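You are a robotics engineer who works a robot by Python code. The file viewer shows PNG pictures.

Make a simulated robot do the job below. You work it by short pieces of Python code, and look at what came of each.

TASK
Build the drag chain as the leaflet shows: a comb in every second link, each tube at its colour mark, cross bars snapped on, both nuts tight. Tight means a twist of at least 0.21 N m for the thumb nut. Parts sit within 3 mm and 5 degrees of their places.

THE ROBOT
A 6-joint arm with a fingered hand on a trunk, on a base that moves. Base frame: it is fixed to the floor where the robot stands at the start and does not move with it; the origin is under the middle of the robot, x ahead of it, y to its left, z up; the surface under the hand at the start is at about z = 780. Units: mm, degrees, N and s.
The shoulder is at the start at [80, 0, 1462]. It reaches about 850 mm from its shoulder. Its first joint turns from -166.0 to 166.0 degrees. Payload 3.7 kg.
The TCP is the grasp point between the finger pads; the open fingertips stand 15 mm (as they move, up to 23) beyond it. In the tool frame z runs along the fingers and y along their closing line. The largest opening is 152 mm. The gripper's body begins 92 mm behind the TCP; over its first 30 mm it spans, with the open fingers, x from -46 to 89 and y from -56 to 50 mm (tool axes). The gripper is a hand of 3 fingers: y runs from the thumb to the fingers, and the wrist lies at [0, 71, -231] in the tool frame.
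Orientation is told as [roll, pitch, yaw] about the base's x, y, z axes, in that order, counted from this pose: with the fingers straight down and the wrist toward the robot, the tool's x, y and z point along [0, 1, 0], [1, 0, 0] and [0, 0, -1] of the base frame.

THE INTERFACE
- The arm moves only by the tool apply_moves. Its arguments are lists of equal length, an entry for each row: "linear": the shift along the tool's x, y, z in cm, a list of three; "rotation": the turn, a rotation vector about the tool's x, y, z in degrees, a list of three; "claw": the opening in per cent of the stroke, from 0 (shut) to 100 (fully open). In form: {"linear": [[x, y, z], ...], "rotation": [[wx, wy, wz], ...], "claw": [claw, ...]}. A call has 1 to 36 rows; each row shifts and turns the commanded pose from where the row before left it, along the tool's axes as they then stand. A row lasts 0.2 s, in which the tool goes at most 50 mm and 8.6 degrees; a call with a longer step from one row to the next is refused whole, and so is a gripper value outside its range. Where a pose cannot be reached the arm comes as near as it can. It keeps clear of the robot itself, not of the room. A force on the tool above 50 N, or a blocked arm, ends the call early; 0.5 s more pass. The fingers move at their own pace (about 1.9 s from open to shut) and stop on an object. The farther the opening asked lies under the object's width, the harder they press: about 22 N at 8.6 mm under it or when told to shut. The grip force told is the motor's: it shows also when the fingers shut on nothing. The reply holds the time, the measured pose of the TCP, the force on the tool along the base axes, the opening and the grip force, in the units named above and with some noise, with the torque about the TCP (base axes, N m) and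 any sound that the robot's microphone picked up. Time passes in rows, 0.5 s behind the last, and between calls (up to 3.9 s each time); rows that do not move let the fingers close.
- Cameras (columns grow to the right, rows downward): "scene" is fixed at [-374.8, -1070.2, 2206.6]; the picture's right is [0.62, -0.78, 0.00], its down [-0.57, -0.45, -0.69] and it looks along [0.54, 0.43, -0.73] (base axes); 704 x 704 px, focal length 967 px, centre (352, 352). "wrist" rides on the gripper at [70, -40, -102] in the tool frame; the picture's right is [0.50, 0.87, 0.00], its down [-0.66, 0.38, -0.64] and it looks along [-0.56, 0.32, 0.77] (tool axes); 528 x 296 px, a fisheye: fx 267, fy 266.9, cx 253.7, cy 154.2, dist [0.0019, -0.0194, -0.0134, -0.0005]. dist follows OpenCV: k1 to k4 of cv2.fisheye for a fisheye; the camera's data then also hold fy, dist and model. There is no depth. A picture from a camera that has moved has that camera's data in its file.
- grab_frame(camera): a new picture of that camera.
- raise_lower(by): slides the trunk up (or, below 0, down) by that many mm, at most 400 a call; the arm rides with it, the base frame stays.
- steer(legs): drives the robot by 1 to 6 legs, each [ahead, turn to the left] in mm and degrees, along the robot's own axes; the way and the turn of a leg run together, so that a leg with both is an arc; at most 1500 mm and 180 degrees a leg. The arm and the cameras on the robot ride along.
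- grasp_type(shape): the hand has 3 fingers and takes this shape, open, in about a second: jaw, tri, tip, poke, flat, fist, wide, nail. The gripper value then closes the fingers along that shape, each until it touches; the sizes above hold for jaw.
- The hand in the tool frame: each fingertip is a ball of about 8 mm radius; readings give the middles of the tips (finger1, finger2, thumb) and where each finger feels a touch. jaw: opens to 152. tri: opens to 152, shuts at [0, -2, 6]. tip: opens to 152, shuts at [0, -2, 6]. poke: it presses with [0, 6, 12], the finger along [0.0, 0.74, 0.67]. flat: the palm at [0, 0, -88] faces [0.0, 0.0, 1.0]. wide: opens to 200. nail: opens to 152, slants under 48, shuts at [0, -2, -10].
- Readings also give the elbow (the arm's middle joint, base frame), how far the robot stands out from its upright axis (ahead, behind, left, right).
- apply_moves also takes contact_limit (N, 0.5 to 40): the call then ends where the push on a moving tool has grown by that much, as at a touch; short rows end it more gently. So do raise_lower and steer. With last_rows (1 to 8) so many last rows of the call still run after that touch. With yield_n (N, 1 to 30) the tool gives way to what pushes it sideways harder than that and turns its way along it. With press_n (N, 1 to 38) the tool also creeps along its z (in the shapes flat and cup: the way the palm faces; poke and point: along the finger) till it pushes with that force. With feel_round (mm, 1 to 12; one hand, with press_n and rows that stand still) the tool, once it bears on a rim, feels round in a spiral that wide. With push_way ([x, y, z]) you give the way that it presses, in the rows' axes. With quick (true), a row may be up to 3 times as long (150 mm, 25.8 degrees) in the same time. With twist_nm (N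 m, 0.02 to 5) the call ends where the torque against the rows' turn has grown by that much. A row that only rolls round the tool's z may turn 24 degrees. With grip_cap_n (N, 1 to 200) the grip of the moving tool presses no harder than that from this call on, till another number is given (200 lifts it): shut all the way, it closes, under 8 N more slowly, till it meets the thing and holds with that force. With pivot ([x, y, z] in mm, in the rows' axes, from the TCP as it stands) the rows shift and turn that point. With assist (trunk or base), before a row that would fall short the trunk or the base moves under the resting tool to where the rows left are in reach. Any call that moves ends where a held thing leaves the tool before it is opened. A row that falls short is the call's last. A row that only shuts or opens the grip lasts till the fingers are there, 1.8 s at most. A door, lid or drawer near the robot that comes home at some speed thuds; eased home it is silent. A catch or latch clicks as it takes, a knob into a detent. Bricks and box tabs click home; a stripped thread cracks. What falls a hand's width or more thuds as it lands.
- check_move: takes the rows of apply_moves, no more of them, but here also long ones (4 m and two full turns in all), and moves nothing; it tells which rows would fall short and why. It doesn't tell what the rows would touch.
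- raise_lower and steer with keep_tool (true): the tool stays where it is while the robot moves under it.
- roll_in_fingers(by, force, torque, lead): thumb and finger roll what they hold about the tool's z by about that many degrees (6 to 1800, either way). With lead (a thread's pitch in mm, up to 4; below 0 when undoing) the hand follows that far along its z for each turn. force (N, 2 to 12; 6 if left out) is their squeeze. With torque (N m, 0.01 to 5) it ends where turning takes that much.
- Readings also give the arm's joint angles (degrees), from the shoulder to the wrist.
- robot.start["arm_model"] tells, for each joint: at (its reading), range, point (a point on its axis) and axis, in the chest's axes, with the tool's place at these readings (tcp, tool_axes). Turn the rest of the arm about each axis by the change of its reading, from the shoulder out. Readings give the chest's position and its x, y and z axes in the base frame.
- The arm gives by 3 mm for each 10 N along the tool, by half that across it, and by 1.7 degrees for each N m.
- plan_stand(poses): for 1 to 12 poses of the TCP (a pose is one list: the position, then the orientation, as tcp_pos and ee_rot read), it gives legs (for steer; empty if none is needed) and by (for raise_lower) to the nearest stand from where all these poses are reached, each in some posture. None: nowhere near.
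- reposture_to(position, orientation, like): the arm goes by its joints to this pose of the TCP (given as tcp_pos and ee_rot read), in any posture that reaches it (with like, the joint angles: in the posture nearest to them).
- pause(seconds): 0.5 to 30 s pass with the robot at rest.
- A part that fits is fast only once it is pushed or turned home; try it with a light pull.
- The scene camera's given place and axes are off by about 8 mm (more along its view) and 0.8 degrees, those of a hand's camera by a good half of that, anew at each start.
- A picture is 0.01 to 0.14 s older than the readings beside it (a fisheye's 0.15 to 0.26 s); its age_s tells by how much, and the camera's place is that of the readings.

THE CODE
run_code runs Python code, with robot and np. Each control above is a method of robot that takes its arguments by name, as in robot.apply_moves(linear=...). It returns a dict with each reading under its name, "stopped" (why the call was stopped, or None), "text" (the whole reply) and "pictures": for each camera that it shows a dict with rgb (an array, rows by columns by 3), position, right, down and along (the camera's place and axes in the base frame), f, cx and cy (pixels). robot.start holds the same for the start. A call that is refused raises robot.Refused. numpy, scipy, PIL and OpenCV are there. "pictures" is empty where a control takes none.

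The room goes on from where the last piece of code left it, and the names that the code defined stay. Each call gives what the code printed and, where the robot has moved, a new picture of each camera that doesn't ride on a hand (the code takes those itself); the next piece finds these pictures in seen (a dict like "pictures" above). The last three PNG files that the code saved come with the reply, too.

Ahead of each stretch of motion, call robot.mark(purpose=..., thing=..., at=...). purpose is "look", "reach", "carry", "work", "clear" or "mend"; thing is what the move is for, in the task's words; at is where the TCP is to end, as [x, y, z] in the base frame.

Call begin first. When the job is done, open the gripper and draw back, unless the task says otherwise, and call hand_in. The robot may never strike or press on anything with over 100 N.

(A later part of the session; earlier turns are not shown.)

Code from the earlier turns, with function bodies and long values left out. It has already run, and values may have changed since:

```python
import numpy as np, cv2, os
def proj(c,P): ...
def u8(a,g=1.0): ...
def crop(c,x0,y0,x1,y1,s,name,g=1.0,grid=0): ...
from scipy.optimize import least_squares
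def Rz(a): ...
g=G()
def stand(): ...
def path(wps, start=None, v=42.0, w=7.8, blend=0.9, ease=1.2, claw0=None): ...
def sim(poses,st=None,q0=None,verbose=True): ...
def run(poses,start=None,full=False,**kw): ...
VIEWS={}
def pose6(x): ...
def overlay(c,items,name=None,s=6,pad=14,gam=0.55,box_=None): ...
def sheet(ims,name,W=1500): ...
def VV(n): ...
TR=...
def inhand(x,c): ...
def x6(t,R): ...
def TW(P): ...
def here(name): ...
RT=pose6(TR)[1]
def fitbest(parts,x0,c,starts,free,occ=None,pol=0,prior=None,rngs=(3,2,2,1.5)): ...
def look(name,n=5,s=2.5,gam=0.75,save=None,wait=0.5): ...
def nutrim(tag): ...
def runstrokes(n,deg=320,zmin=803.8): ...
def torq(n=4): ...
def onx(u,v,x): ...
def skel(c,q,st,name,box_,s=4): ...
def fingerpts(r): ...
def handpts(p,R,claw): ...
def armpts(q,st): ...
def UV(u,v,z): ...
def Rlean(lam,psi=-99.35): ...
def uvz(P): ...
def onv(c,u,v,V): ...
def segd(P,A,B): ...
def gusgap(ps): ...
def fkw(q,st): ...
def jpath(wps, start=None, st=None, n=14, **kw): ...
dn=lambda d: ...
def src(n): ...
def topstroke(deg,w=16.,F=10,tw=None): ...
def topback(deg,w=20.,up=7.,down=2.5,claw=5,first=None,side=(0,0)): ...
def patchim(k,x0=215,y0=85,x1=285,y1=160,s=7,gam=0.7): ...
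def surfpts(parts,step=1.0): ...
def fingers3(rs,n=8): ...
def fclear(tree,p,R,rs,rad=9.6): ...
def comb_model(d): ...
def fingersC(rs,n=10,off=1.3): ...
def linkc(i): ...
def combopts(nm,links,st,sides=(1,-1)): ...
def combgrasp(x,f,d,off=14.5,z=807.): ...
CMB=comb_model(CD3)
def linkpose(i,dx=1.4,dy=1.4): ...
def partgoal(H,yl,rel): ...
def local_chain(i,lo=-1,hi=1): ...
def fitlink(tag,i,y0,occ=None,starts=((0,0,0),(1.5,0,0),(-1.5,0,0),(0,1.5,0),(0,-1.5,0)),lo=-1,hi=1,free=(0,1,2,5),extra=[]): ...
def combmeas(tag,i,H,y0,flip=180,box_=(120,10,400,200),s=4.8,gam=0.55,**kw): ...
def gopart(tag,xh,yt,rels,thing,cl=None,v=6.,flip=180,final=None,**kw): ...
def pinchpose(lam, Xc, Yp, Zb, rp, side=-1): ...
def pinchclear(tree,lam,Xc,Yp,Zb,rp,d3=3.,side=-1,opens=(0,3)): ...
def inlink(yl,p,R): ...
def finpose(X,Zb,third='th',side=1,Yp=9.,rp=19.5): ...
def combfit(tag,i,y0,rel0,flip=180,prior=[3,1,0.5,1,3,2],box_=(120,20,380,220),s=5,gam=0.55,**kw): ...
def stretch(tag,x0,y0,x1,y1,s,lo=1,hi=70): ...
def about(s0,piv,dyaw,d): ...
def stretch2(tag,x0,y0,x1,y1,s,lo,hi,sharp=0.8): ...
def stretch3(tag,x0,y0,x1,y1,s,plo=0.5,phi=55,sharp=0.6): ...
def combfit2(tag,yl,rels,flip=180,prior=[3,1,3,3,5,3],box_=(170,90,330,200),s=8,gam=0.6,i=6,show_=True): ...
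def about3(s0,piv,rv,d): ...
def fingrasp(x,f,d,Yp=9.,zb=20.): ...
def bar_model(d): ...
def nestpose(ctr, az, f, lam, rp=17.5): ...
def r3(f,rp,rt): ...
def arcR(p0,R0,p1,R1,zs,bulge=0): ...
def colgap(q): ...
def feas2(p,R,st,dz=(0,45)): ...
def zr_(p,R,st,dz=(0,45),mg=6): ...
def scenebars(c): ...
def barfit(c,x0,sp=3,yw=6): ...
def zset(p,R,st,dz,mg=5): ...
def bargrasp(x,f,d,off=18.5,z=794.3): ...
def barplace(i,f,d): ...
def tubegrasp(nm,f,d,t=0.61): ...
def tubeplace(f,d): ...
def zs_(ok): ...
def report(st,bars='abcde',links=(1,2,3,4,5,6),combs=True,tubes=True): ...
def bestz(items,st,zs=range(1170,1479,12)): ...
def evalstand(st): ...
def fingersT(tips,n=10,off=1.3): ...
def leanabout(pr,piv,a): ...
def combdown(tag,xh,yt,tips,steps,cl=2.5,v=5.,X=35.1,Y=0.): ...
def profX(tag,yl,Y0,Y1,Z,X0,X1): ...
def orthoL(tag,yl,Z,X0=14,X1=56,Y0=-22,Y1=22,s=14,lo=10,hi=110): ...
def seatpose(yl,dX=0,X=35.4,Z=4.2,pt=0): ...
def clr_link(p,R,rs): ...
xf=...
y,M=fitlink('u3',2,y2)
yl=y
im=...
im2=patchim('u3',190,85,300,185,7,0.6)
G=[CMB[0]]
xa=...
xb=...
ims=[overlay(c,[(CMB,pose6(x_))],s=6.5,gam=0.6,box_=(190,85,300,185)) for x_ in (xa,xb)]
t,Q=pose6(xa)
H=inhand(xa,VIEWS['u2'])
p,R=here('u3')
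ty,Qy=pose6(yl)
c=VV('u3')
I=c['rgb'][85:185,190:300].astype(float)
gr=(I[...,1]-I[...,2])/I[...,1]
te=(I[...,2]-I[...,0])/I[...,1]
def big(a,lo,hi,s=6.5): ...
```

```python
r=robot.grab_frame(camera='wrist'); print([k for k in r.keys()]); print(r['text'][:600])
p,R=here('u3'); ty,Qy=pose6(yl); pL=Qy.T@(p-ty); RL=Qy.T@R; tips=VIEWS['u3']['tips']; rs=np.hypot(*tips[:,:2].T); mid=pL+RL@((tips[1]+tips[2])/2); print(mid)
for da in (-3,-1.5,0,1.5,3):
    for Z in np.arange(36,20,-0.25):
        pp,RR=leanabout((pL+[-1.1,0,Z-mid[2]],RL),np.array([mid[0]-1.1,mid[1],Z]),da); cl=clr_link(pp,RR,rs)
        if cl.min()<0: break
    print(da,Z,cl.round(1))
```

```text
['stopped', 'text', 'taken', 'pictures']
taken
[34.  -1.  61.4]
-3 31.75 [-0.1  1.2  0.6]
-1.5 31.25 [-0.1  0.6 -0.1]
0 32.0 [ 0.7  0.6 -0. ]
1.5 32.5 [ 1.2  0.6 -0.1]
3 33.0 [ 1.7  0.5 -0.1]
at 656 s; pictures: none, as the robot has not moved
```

```python
s0=here('u3')
def midgoal(X,Y,Z,da=0,yl=yl,pL=pL,RL=RL,mid=mid):
    m=np.array([X,Y,Z]); return inlink(yl,*leanabout((pL+m-mid,RL),m,da))
wp=[midgoal(33.1,-1.0,59),midgoal(33.1,-0.9,52),midgoal(33.1,0.2,36),midgoal(33.1,0.2,30.2)]
ps=path(wp,start=s0,v=4.,w=2.,blend=0.5); q,bad=sim(ps); assert not bad
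robot.mark(purpose='carry',thing='comb',at=wp[-1][0].round(1).tolist())
r=run(ps,start=s0,contact_limit=2.5)
def relook(tag,i,y0,box_=(170,70,320,200),s=6):
    c=look(tag); y,M=fitlink(tag,i,y0,starts=((0,0,0),(1.2,0,0),(-1.2,0,0))); ty,Qy=pose6(y); p,R=here(tag); T=(p+VIEWS[tag]['tips']@R.T-ty)@Qy
    print('link',y.round(1),'tcp',((p-ty)@Qy).round(1),'tips',T.round(1).tolist(),'mid',((T[1]+T[2])/2).round(1),'r',np.hypot(*c['tips'][:,:2].T).round(1),'F',g.last.get('mean force'),g.last['grasp_force'],g.last.get('touch'))
    return y,M
y,M=relook('u4',2,yl)
p,R=here('u4'); ims=[overlay(VV('u4'),[(CMB,(p+R@H[0],R@H[1])),(M,pose6(y))],s=6,box_=(190,70,310,190)),patchim('u4',190,70,310,190,6,0.55)]; sheet(ims,'a.png')
ty,Qy=pose6(y); print('comb in link',x6(Qy.T@(p+R@H[0]-ty),Qy.T@R@H[1]@Rz(180)).round(2))
```

```text
rows 10 margin 20 maxdq 1 leaflet 245 armlow 870 end [-101.0, 7.0, 114.0, -9.0, -88.0, 148.0]  
STOP: stopped in row 9: the force on the tool changed by as much as was asked; the commanded pose now lies on the row's line, as far along as the tool got time_s 658.2 | tcp_pos [492.1, 19.5, 830.5] | ee_rot [24.5, -13.3, -72.3] | force [-0.9, 0.4, 0.1] | ft_torque [-0.01, 0.04, -0.02] | opening 13.2 | grasp_force 0.5 | fingertips [[11.6, 6.1, 6.3], [-13.7, 7.0, 6.4], [0.6, -14.4, 5.6]] | joint angles [-101.7, 8.3, 0.0, 115.8, -9.0, -90.9, 147.6] | chest position [327.2, -332.2, 1266.2]
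   > touch: [-, [-12.1, 7.1, 5.9], [-2.8, -10.6, 5.6]]
   > joints allow a turn about the tool's z of: [20.0, -40.0]
   > stopped in row 9: the force on the tool changed by as much as was asked; the commanded pose now lies on the row's line, as far along as the tool got
  score 0.333 [0.42, 1.01, 1.93, 0.0, 0.0, -0.23]
  score 0.333 [0.42, 1.01, 1.94, 0.0, 0.0, -0.23]
  score 0.333 [0.42, 1.01, 1.93, 0.0, 0.0, -0.24]
link [496.8  53.  783.4   0.    0.  -99.5] tcp [34.1  3.7 48.5] tips [[34.0, 17.0, 50.2], [46.5, 0.1, 39.1], [21.3, 0.3, 40.5]] mid [33.9  0.2 39.8] r [12.6 14.6 14.4] F [-0.96, -0.26, 0.63] 1.2 [[12.3, 0.2, 15.0], [-11.9, 7.2, 6.8], [-1.0, -11.5, 6.6]]
comb in link [36.6  0.7 17.8 -0.3  0.4 -0.6]
at 659 s; pictures: scene, a.png
```

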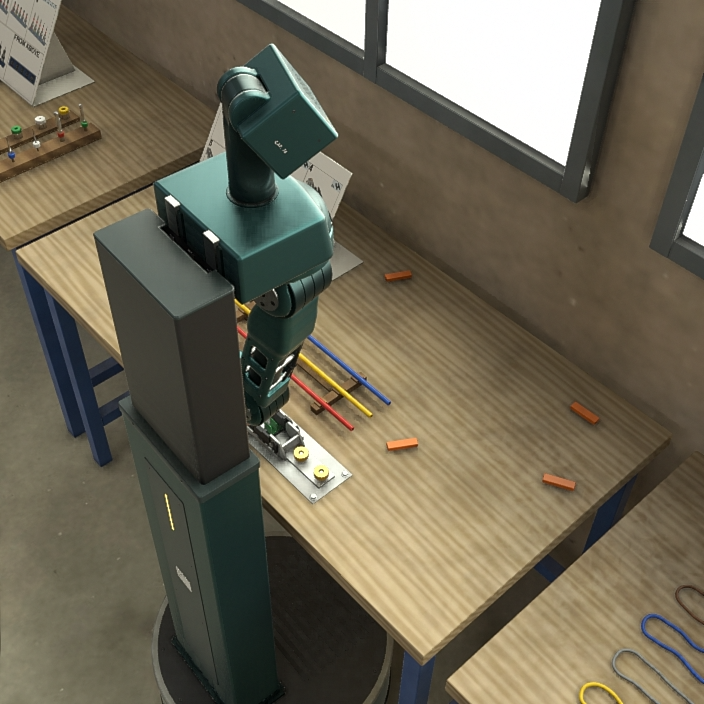

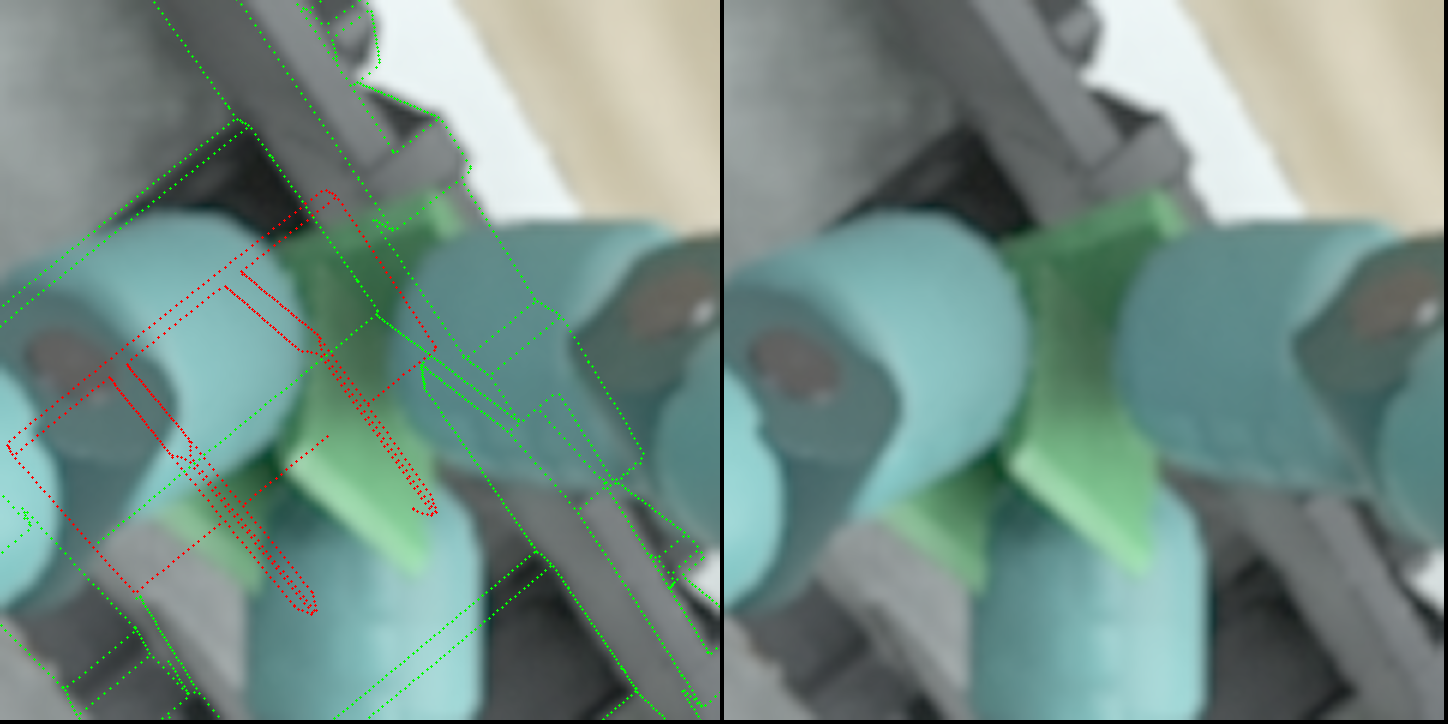

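```python
y4=y
def rel_roll(th,X=36.5,Yp=0.2,Zp=39.8,h=22.6): t=np.radians(th); return (X,Yp+h*np.sin(t),Zp-h*np.cos(t),th,0,0)
x,im=combfit2('u4',y4,[rel_roll(th,X,h=h) for th in (25,35,45,55) for X in (34.5,37) for h in (18,22)],i=2,prior=[2,3,3,8,5,4],box_=(190,70,310,190),s=6)
c=VV('u4'); I=c['rgb'][70:190,190:310].astype(float); gr=(I[...,1]-I[...,2])/I[...,1]
sheet([im,big(gr,-0.05,0.4,6)],'a.png')
p,R=here('u4'); t,Q=pose6(x); print('tips in comb',((p+VIEWS['u4']['tips']@R.T-t)@Q@Rz(180)).round(1).tolist())
```

```text
0.371 [31.8 12.8 24.2 38.8 10.8  7.3]
 0.364 [31.7 12.8 24.1 38.6 11.   7.5]
 0.356 [33.1  6.8 24.5 24.5  7.1  7.5]
 0.342 [37.6  6.4 23.7 22.3 -0.4  7.5]
tips in comb [[-2.2, 19.3, 17.9], [10.0, -0.7, 22.4], [-14.8, -0.1, 17.6]]
at 659 s; pictures: a.png
```

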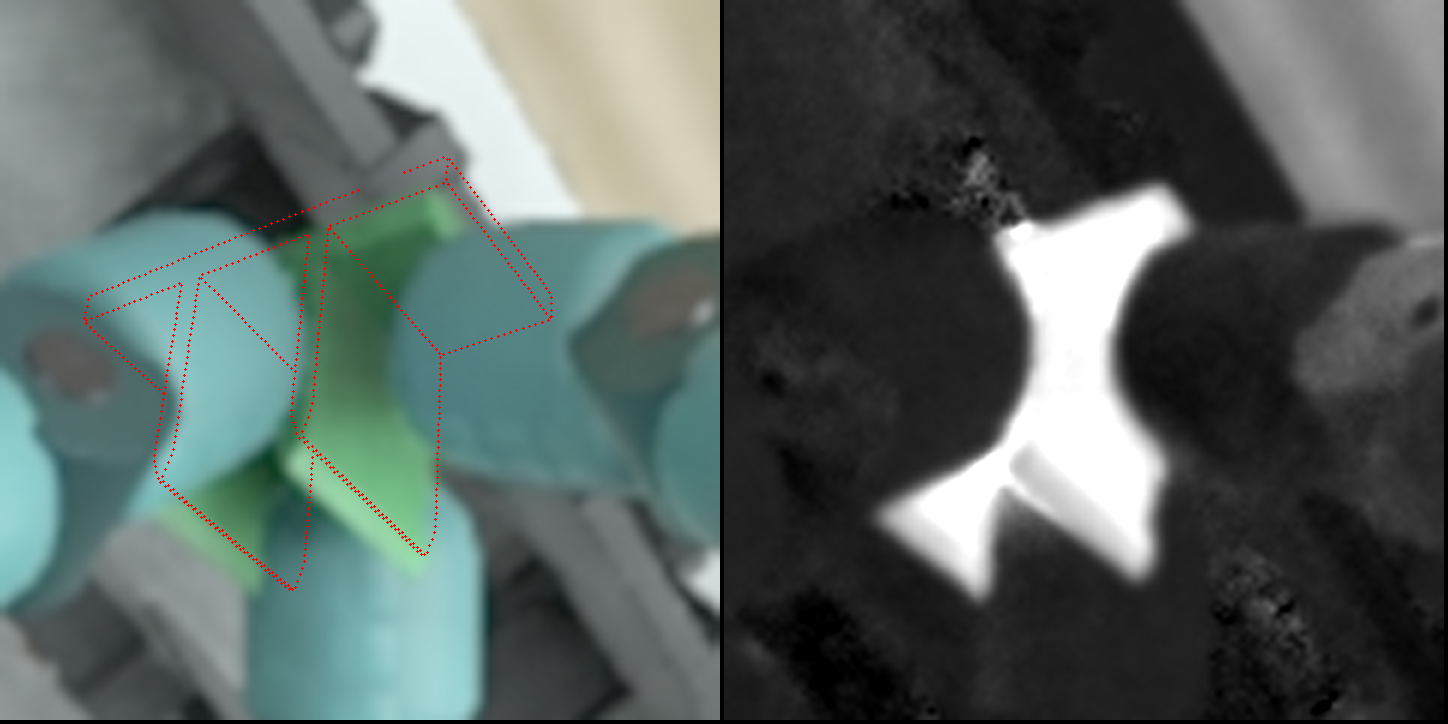

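```python
def uvc(pts,o=(190,70),s=6): return np.array(pts,float)/s-0.5+o
Pm=np.array([[-10,6.8,25],[10,6.8,25],[-10,19.4,3.1],[-10,19.4,0],[-10,7.8,3.1],[10,-6.8,25]]); Ui=uvc([(293,460),(418,568),(432,206),(443,192),(308,258),(258,588)]); wt=np.array([1,0.7,1,0.7,0.5,0.4])
c=VV('u4'); ty,Qy=pose6(y4); p,R=here('u4'); TL=(p+VIEWS['u4']['tips']@R.T-ty)@Qy
def res(z):
    t,Q=pose6(z); uv=proj(c,(Pm@Q.T+t)@Qy.T+ty); r=((uv-Ui)*wt[:,None]).ravel()
    a,b=proj(c,(np.array([[-10,-7.8,25],[10,-7.8,25]])@Q.T+t)@Qy.T+ty); n=np.array([-(b-a)[1],(b-a)[0]]); n/=np.linalg.norm(n); l=(uvc([(165,522),(250,592)])-a)@n
    tc=(TL-t)@Q
    return np.r_[r,l,tc[1,1]/1.,tc[2,1]/1.,((tc[1,0]+tc[2,0])/2+1.7)/1.5]
s=least_squares(res,[36,12,24,40,0,0]); z=s.x; print(z.round(1),np.round(s.fun,1)); t,Q=pose6(z); print('tips in comb',((TL-t)@Q).round(1).tolist())
print('corners',(np.array([[-10,19.4,0],[10,19.4,0],[-10,-19.4,0],[10,-19.4,0]])@Q.T+t).round(1).tolist())
x4=x6(ty+Qy@t,Qy@Q@Rz(180)); overlay(c,[(CMB,pose6(x4))],'a.png',s=7,box_=(190,70,310,190))
```

```text
[31.6 10.7 24.6 38.  13.9  6.7] [ 0.1  0.3 -0.8  0.8  1.  -0.4 -0.6 -1.8  0.7 -1.1  1.3  1.3 -0.4 -0.3  1.   0.6 -0.6]
tips in comb [[-3.1, 20.5, 16.5], [9.7, 1.0, 21.2], [-14.9, 0.6, 15.6]]
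corners [[23.0, 25.1, 38.6], [42.3, 27.4, 33.8], [20.9, -6.0, 15.4], [40.2, -3.7, 10.6]]
at 659 s; pictures: a.png
```

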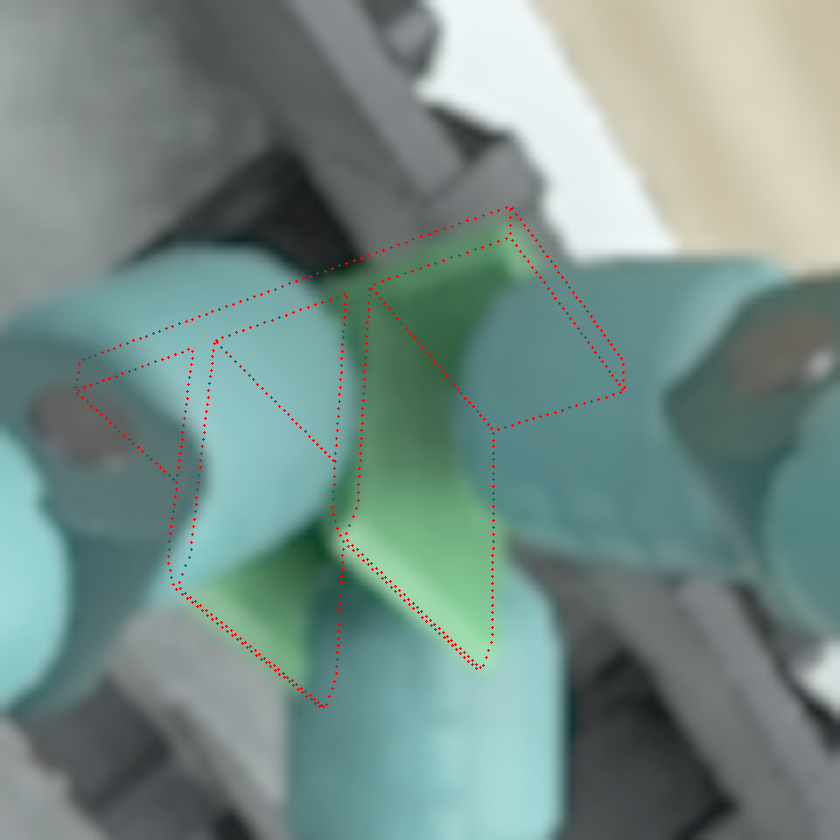

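```python
def orthoT(tag,Z,X0,X1,Y0,Y1,s=5,gam=0.8,step=20):
    c=VV(tag); Xs=X0+(np.arange(int((X1-X0)*s))+.5)/s; Ys=Y1-(np.arange(int((Y1-Y0)*s))+.5)/s
    P=np.stack(np.broadcast_arrays(Xs[None,:],Ys[:,None],Z),-1)@RT.T+TR[:3]; uv=proj(c,P).astype(np.float32)
    im=np.ascontiguousarray(u8(cv2.remap(c['rgb'].astype(np.float32),uv[...,0],uv[...,1],cv2.INTER_CUBIC),gam))
    for X in range(int(np.ceil(X0/step))*step,int(X1),step): u=int((X-X0)*s); cv2.line(im,(u,0),(u,10),(255,0,0),1); cv2.putText(im,str(X),(u-12,24),0,0.45,(255,0,0),1)
    for Y in range(int(np.ceil(Y0/step))*step,int(Y1),step): v=int((Y1-Y)*s); cv2.line(im,(0,v),(10,v),(255,0,0),1); cv2.putText(im,str(Y),(12,v+4),0,0.45,(255,0,0),1)
    return im
sheet([orthoT('u3',-4,20,260,10,150,5),orthoT('t13',-4,60,300,10,150,5)],'a.png')
```

```text
at 659 s; pictures: a.png
```

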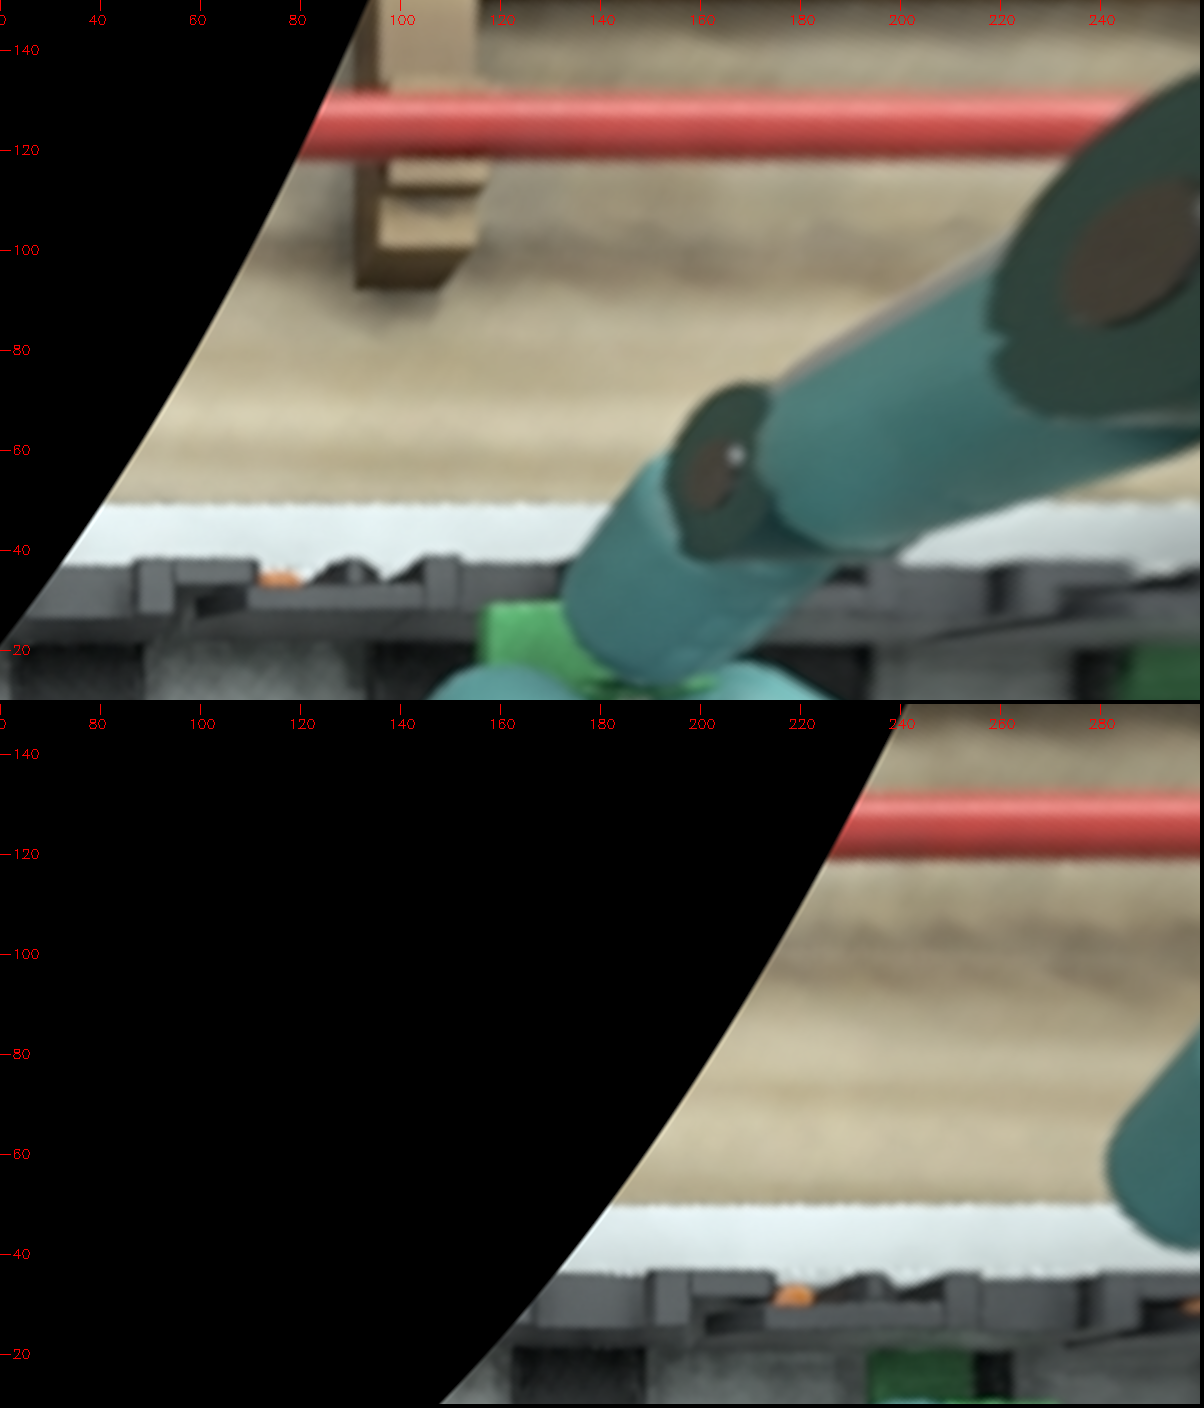

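```python
p,R=here('u4'); ty,Qy=pose6(y4)
tch=np.array([[12.3,0.2,15.0],[-11.9,7.2,6.8],[-1.0,-11.5,6.6]]); TLt=(p+tch@R.T-ty)@Qy; print('touch in link',TLt.round(1).tolist()); t,Q=pose6(z); print('in comb',((TLt-t)@Q).round(1).tolist())
sheet([orthoT('Sc',-4,-160,120,-60,220,3)],'a.png')
print([k for k in VIEWS if k[0] in 'abcd'][:60])
st=stand(); tips=VIEWS['u4']['tips']; mt=(tips[1]+tips[2])/2
def midT(X,Y,Z,R=R,mt=mt): return TW([X,Y,Z])-R@mt,R
for X in (-20,-35,-50):
    print(X,midT(X,90,16)[0].round(),feas2(*midT(X,90,16),st,dz=(0,45)))
ps=path([midT(-30,80,30)],start=(p,R)); sim(ps); print(len(FE) if 'FE' in globals() else None)
```

```text
touch in link [[28.0, 20.1, 40.2], [46.2, 0.9, 39.3], [24.6, 0.8, 39.6]]
in comb [[-6.2, 16.7, 5.5], [9.5, 1.8, 20.8], [-11.5, 0.7, 15.5]]
['b0', 'b1', 'b2', 'b3', 'a0', 'a1', 'a2', 'c1', 'c2', 'c3', 'd1', 'd2', 'd3']
-20 [602. 127. 807.] 31.78022983870811
-35 [605. 142. 807.] 33.7371774114488
-50 [607. 157. 807.] 35.5240464665722
rows 5 margin 25 maxdq 10 leaflet 167 armlow 874 end [-89.0, 28.0, 82.0, -2.0, -76.0, 137.0]  
None
at 659 s; pictures: a.png
```

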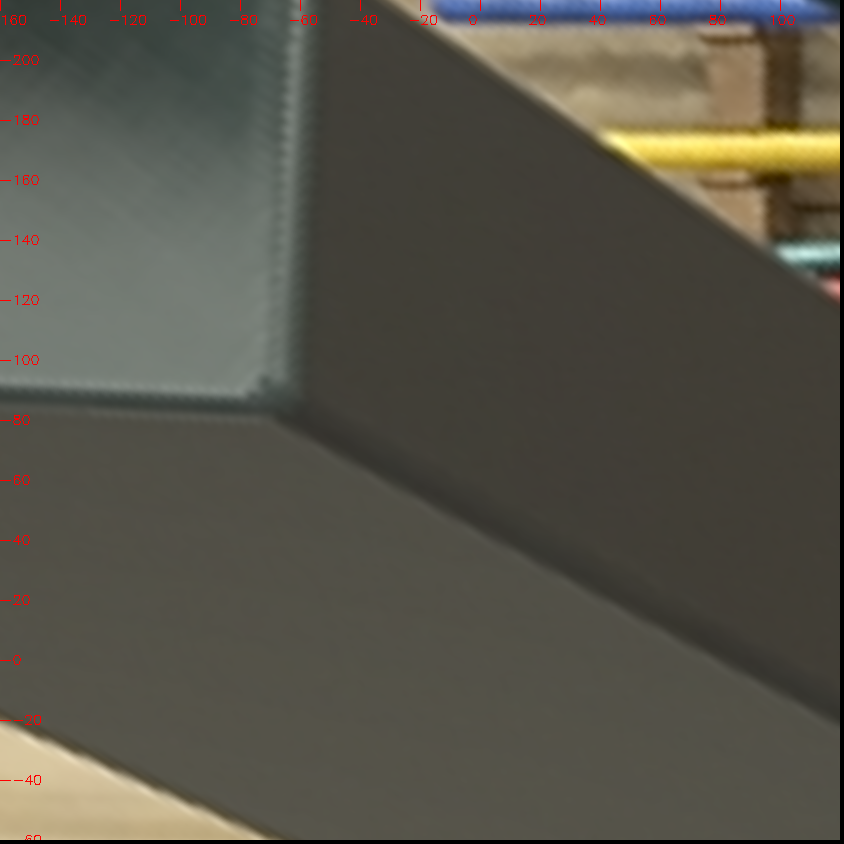

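```python
Pq=TW([-30,90,-4]); L=[]
for k,c in VIEWS.items():
    if c.get('model')!='fisheye': continue
    u,v=proj(c,Pq); d=np.linalg.norm(Pq-c['position'])
    if 60<u<470 and 20<v<200: L.append((round(d),k,round(u),round(v)))
L.sort(); print(L[:12])
sheet([orthoT(k,-4,-120,60,-40,180,2.7) for _,k,_,_ in L[:6]],'a.png')
```

```text
[(162, 'p1g', 398, 81), (163, 'p1f', 400, 80), (164, 'p1d', 401, 79), (164, 'p1j', 401, 78), (166, 'p1c', 400, 76), (167, 'p1h', 401, 76), (168, 'p1e', 398, 76), (169, 'p1k', 397, 72), (170, 'p1i', 396, 73), (185, 'p1b', 384, 65), (191, 'p1a', 386, 56), (199, 'p1z', 376, 54)]
at 659 s; pictures: a.png
```

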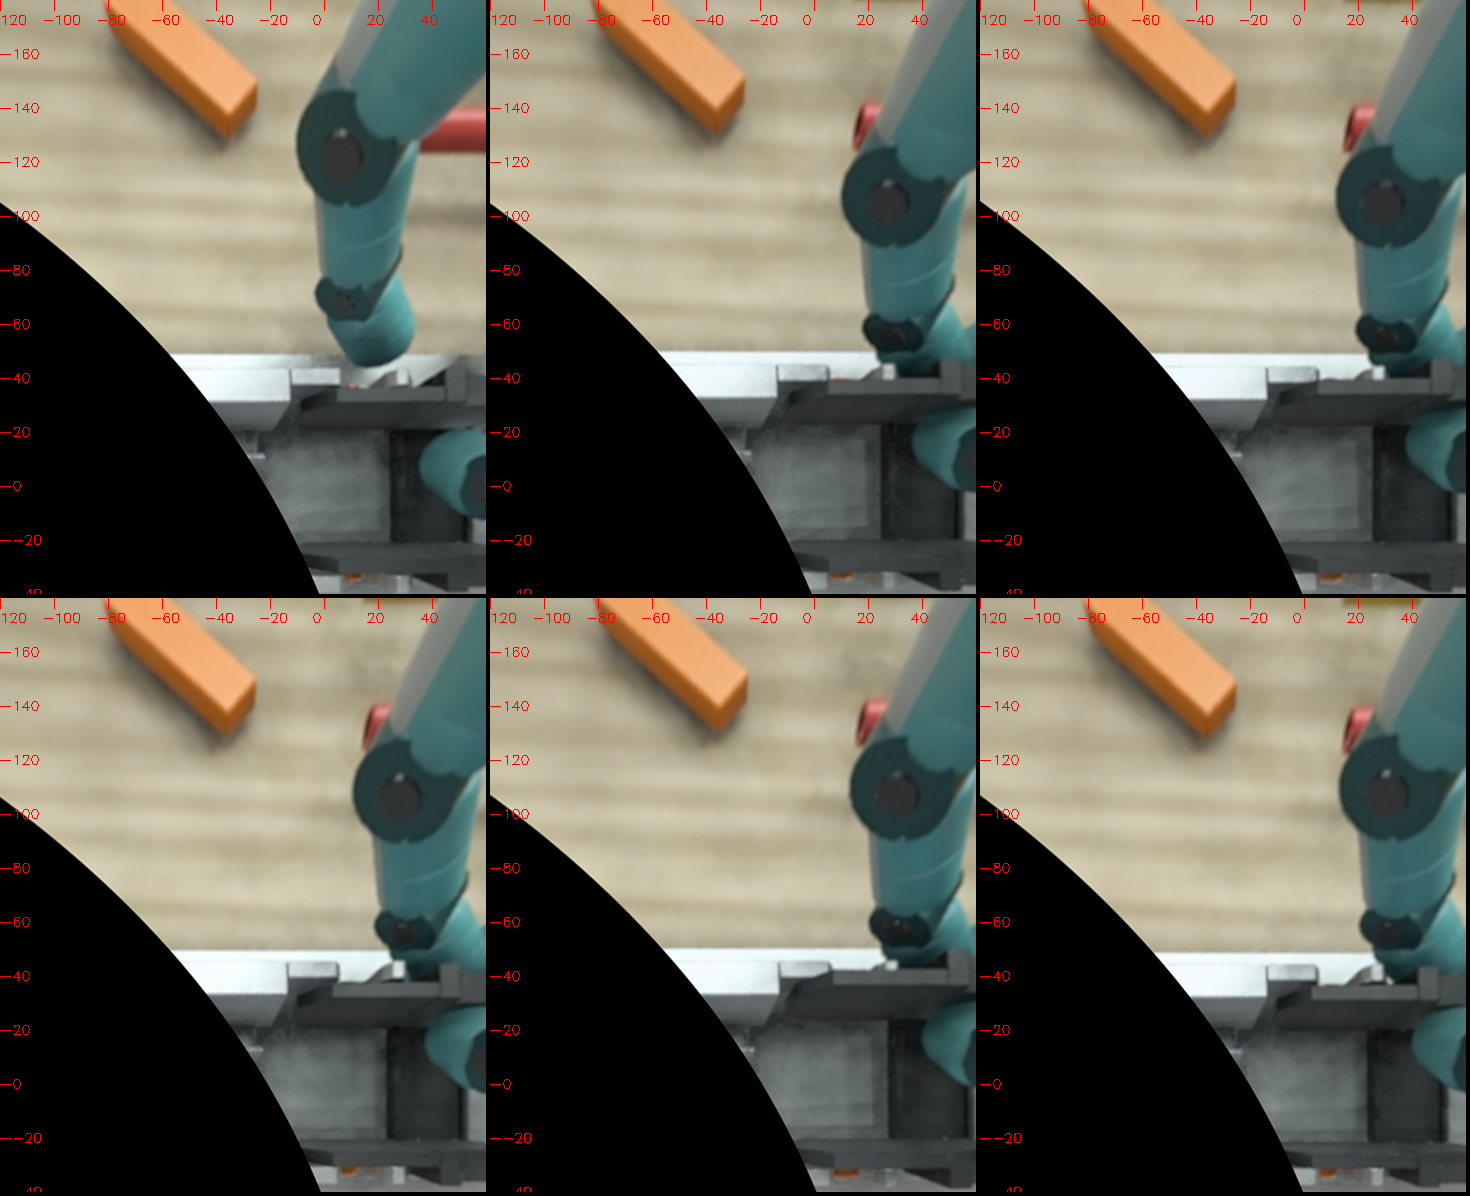

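```python
s0=here('u4'); m0=(s0[0]+s0[1]@mt-TR[:3])@RT; print(m0)
wp=[midT(m0[0],m0[1],m0[2]+8)+(7,),midT(m0[0]-3,m0[1]+2,76),midT(60,45,76),midT(-15,67,55),midT(-28,69,33)]
ps=path(wp,start=s0,v=24,blend=0.7,claw0=7); q,bad=sim(ps); assert not bad
print([((p+R@mt-TR[:3])@RT).round().tolist() for p,R,c in ps])
robot.mark(purpose='mend',thing='comb',at=midT(-28,83,15)[0].round(1).tolist())
r=run(ps,start=s0)
c=look('u5'); crop(VV('u5'),0,0,528,296,2.6,'b.png',g=0.7); sheet([patchim(k,190,70,310,190,6,0.6) for k in ('u4','u5')],'a.png'); print(np.hypot(*c['tips'][:,:2].T).round(1),g.last['grasp_force'],g.last.get('touch'))
```

```text
[104.3   1.8  40.7]
rows 10 margin 18 maxdq 6 leaflet 179 armlow 873 end [-90.0, 28.0, 83.0, -3.0, -77.0, 139.0]  
[[104.0, 2.0, 50.0], [100.0, 5.0, 70.0], [88.0, 17.0, 76.0], [72.0, 33.0, 76.0], [54.0, 46.0, 74.0], [33.0, 53.0, 68.0], [12.0, 59.0, 63.0], [-8.0, 65.0, 56.0], [-23.0, 68.0, 41.0], [-28.0, 69.0, 33.0]]
STOP: None time_s 661.3 | tcp_pos [581.7, 139.7, 823.2] | ee_rot [24.6, -13.6, -72.3] | force [-0.3, -0.3, -0.3] | ft_torque [-0.02, 0.04, 0.0] | opening 11.7 | grasp_force 2.9 | fingertips [[8.1, 5.3, 4.0], [-12.0, 6.5, 5.4], [-0.3, -13.3, 6.3]] | joint angles [-90.5, 28.4, 0.0, 82.5, -3.1, -76.9, 138.9] | chest position [327.5, -332.0, 1266.2]
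   > touch: [-, [-11.5, 5.8, 7.1], [-1.8, -10.8, 6.8]]
   > joints allow a turn about the tool's z of: [30.0, -110.0]
[ 9.7 13.6 13.3] 2.3 [None, [-12.0, 5.6, 6.9], [-2.0, -11.0, 7.0]]
at 662 s; pictures: scene, b.png, a.png
```

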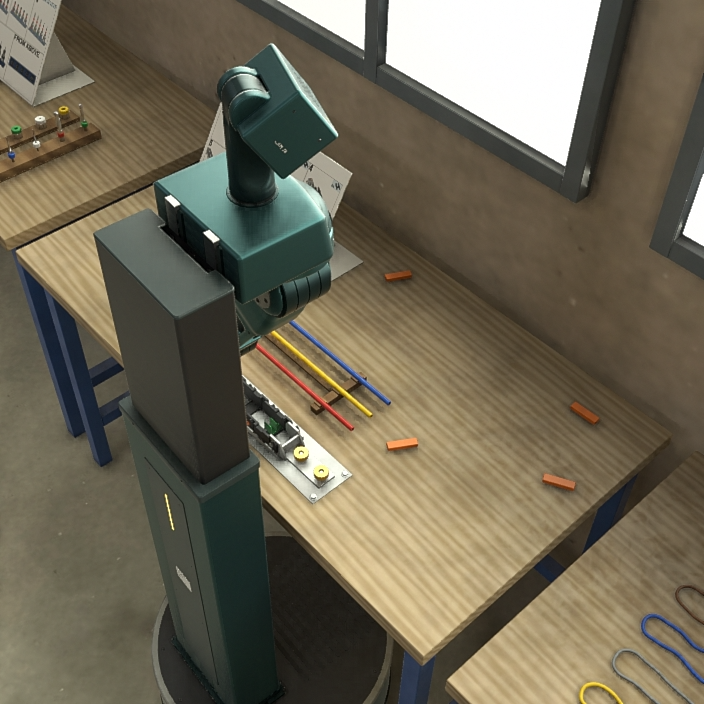

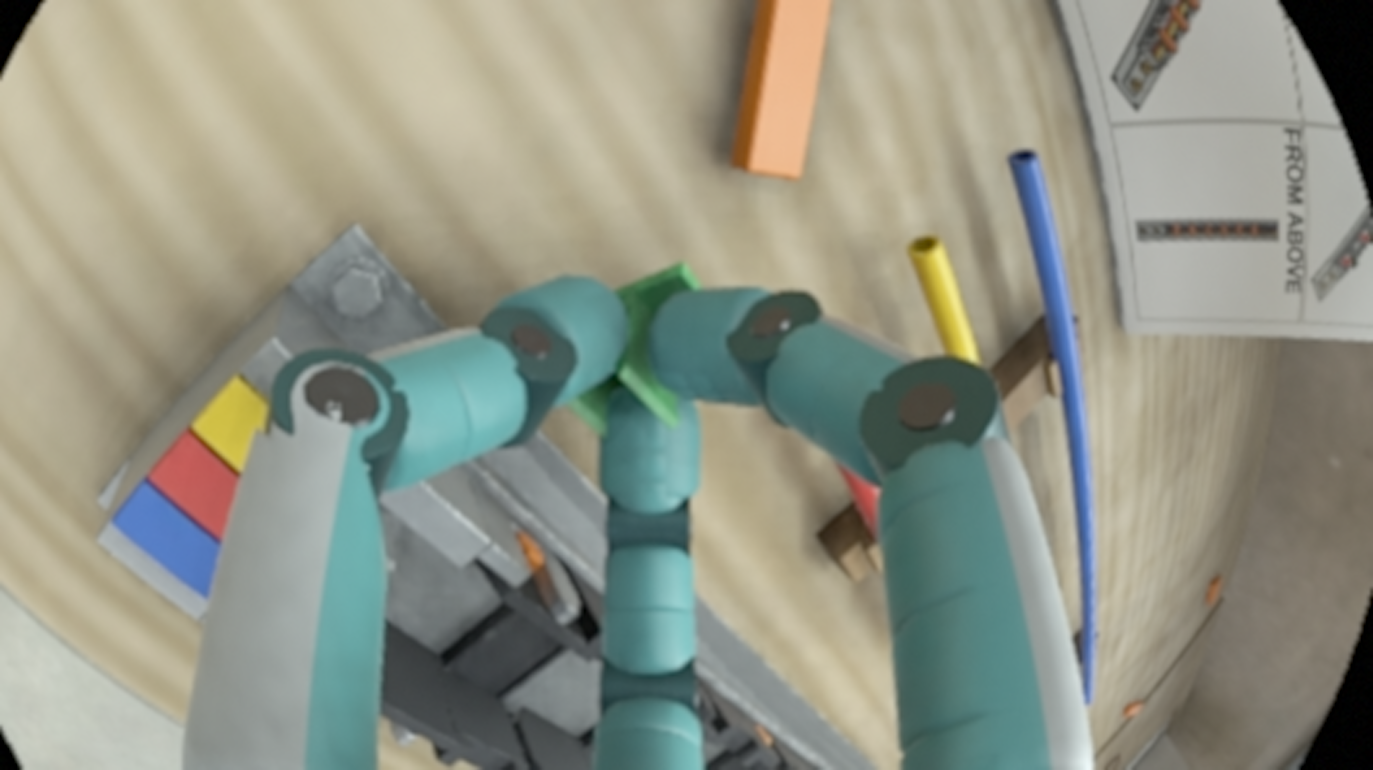

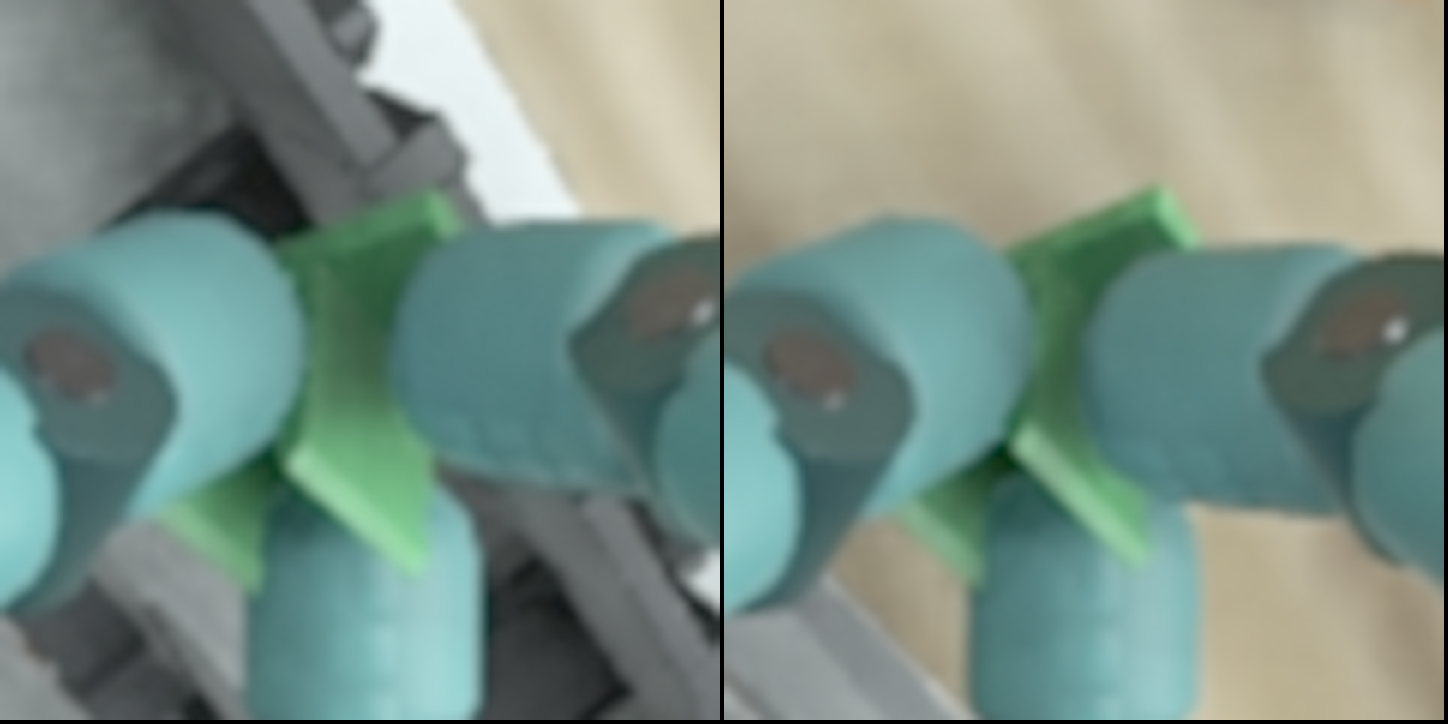

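```python
s0=here('u5'); R5=s0[1]
wp=[midT(-28,69.5,25,R5),midT(-28,73,22.3,R5),midT(-28,77,19.3,R5),midT(-28,80,16.5,R5),midT(-28,82,13.5,R5)]
ps=path(wp,start=s0,v=3.5,blend=0.5); q,bad=sim(ps); assert not bad
robot.mark(purpose='mend',thing='comb',at=wp[-1][0].round(1).tolist())
r=run(ps,start=s0,contact_limit=3.5)
c=look('u6'); p,R=here('u6'); tips=c['tips']; print('tips in tray',((p+tips@R.T-TR[:3])@RT).round(1).tolist(),np.hypot(*tips[:,:2].T).round(1),g.last['grasp_force'],g.last.get('touch'),g.last['mean force'])
sheet([patchim(k,190,70,310,190,6,0.6) for k in ('u2','u6')],'a.png')
```

```text
rows 9 margin 33 maxdq 1 leaflet 163 armlow 918 end [-89.0, 27.0, 80.0, -2.0, -73.0, 137.0]  
STOP: stopped in row 8: the force on the tool changed by as much as was asked; the commanded pose now lies on the row's line, as far along as the tool got time_s 663.9 | tcp_pos [589.8, 138.2, 811.9] | ee_rot [24.6, -13.5, -72.3] | force [0.8, 1.6, 0.8] | ft_torque [-0.02, -0.02, -0.03] | opening 10.6 | grasp_force 3.4 | fingertips [[8.1, 5.3, 4.0], [-12.1, 6.0, 6.0], [0.8, -13.1, 5.5]] | joint angles [-89.4, 28.0, 0.0, 80.6, -2.5, -74.5, 138.0] | chest position [327.4, -332.1, 1266.2]
   > touch: [-, [-12.0, 6.6, 4.5], [-1.7, -12.1, 5.3]]
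   > joints allow a turn about the tool's z of: [30.0, -100.0]
   > stopped in row 8: the force on the tool changed by as much as was asked; the commanded pose now lies on the row's line, as far along as the tool got
tips in tray [[-29.3, 90.6, 30.3], [-18.0, 76.2, 22.7], [-42.0, 74.9, 21.0]] [10.4 12.9 14.8] 3.1 [None, [-10.7, 5.5, 3.6], [-3.1, -11.6, 4.9]] [0.51, 0.46, 2.01]
at 664 s; pictures: scene, a.png
```

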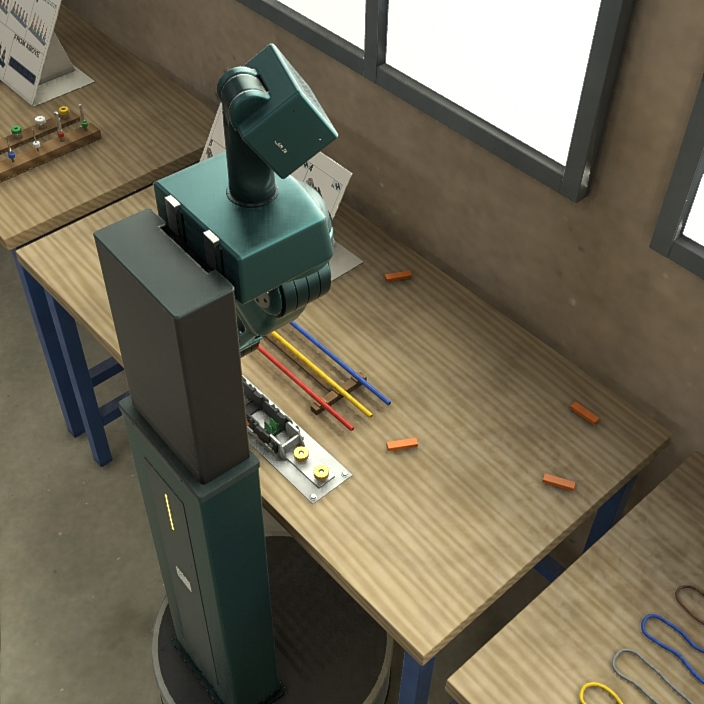

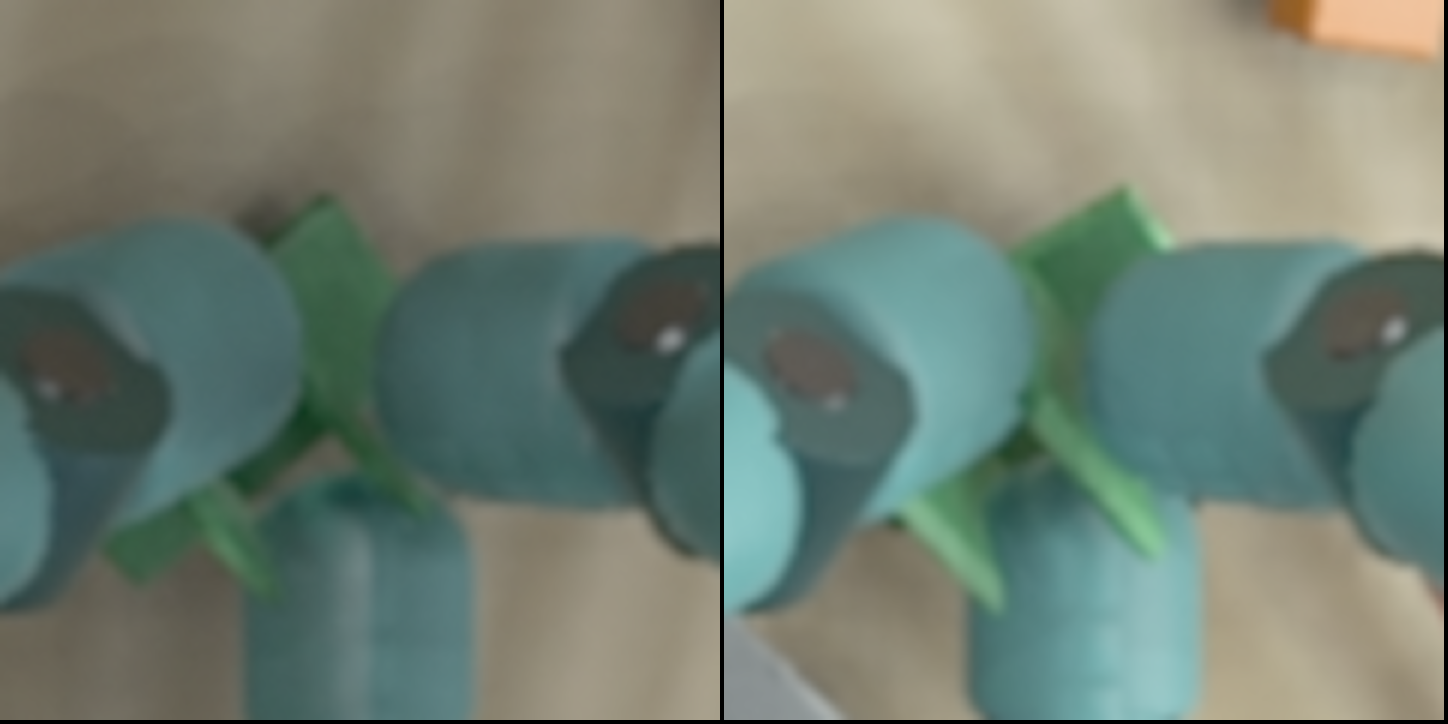

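```python
s0=here('u6'); R5=s0[1]; print(((s0[0]+s0[1]@mt-TR[:3])@RT).round(1))
m=(s0[0]+s0[1]@mt-TR[:3])@RT
wp=[midT(m[0],m[1]+4,m[2]-2.2,R5),midT(m[0],m[1]+8,m[2]-5.2,R5),midT(m[0],m[1]+10,m[2]-8,R5)]
ps=path(wp,start=s0,v=3.,blend=0.5); q,bad=sim(ps); assert not bad
r=run(ps,start=s0,contact_limit=4)
c=look('u7'); p,R=here('u7'); tips=c['tips']; print('tips in tray',((p+tips@R.T-TR[:3])@RT).round(1).tolist(),np.hypot(*tips[:,:2].T).round(1),g.last['grasp_force'],g.last.get('touch'),g.last['mean force'])
sheet([patchim(k,190,70,310,190,6,0.6) for k in ('u2','u7')],'a.png')
```

```text
[-29.5  75.8  20.9]
rows 6 margin 34 maxdq 0 leaflet 159 armlow 919 end [-88.0, 28.0, 79.0, -2.0, -73.0, 137.0]  
STOP: None time_s 666.1 | tcp_pos [599.7, 135.9, 804.8] | ee_rot [24.6, -13.5, -72.3] | force [0.0, 1.0, 2.5] | ft_torque [-0.03, 0.08, -0.01] | opening 11.7 | grasp_force 2.5 | fingertips [[8.9, 5.3, 4.7], [-12.4, 7.1, 5.8], [-0.5, -14.8, 5.6]] | joint angles [-88.2, 27.8, 0.0, 79.3, -1.7, -73.0, 136.9] | chest position [327.3, -332.2, 1266.2]
   > touch: [[2.6, 1.3, 2.6], [-12.6, 6.5, 6.9], [-1.8, -11.6, 4.3]]
   > joints allow a turn about the tool's z of: [30.0, -100.0]
tips in tray [[-29.1, 102.5, 22.5], [-16.9, 87.5, 13.2], [-41.8, 86.8, 13.2]] [10.4 14.3 14.8] 2.4 [[3.5, 2.3, 1.8], [-11.7, 6.5, 6.3], [-2.8, -11.9, 3.7]] [0.09, 0.23, 2.87]
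at 667 s; pictures: scene, a.png
```

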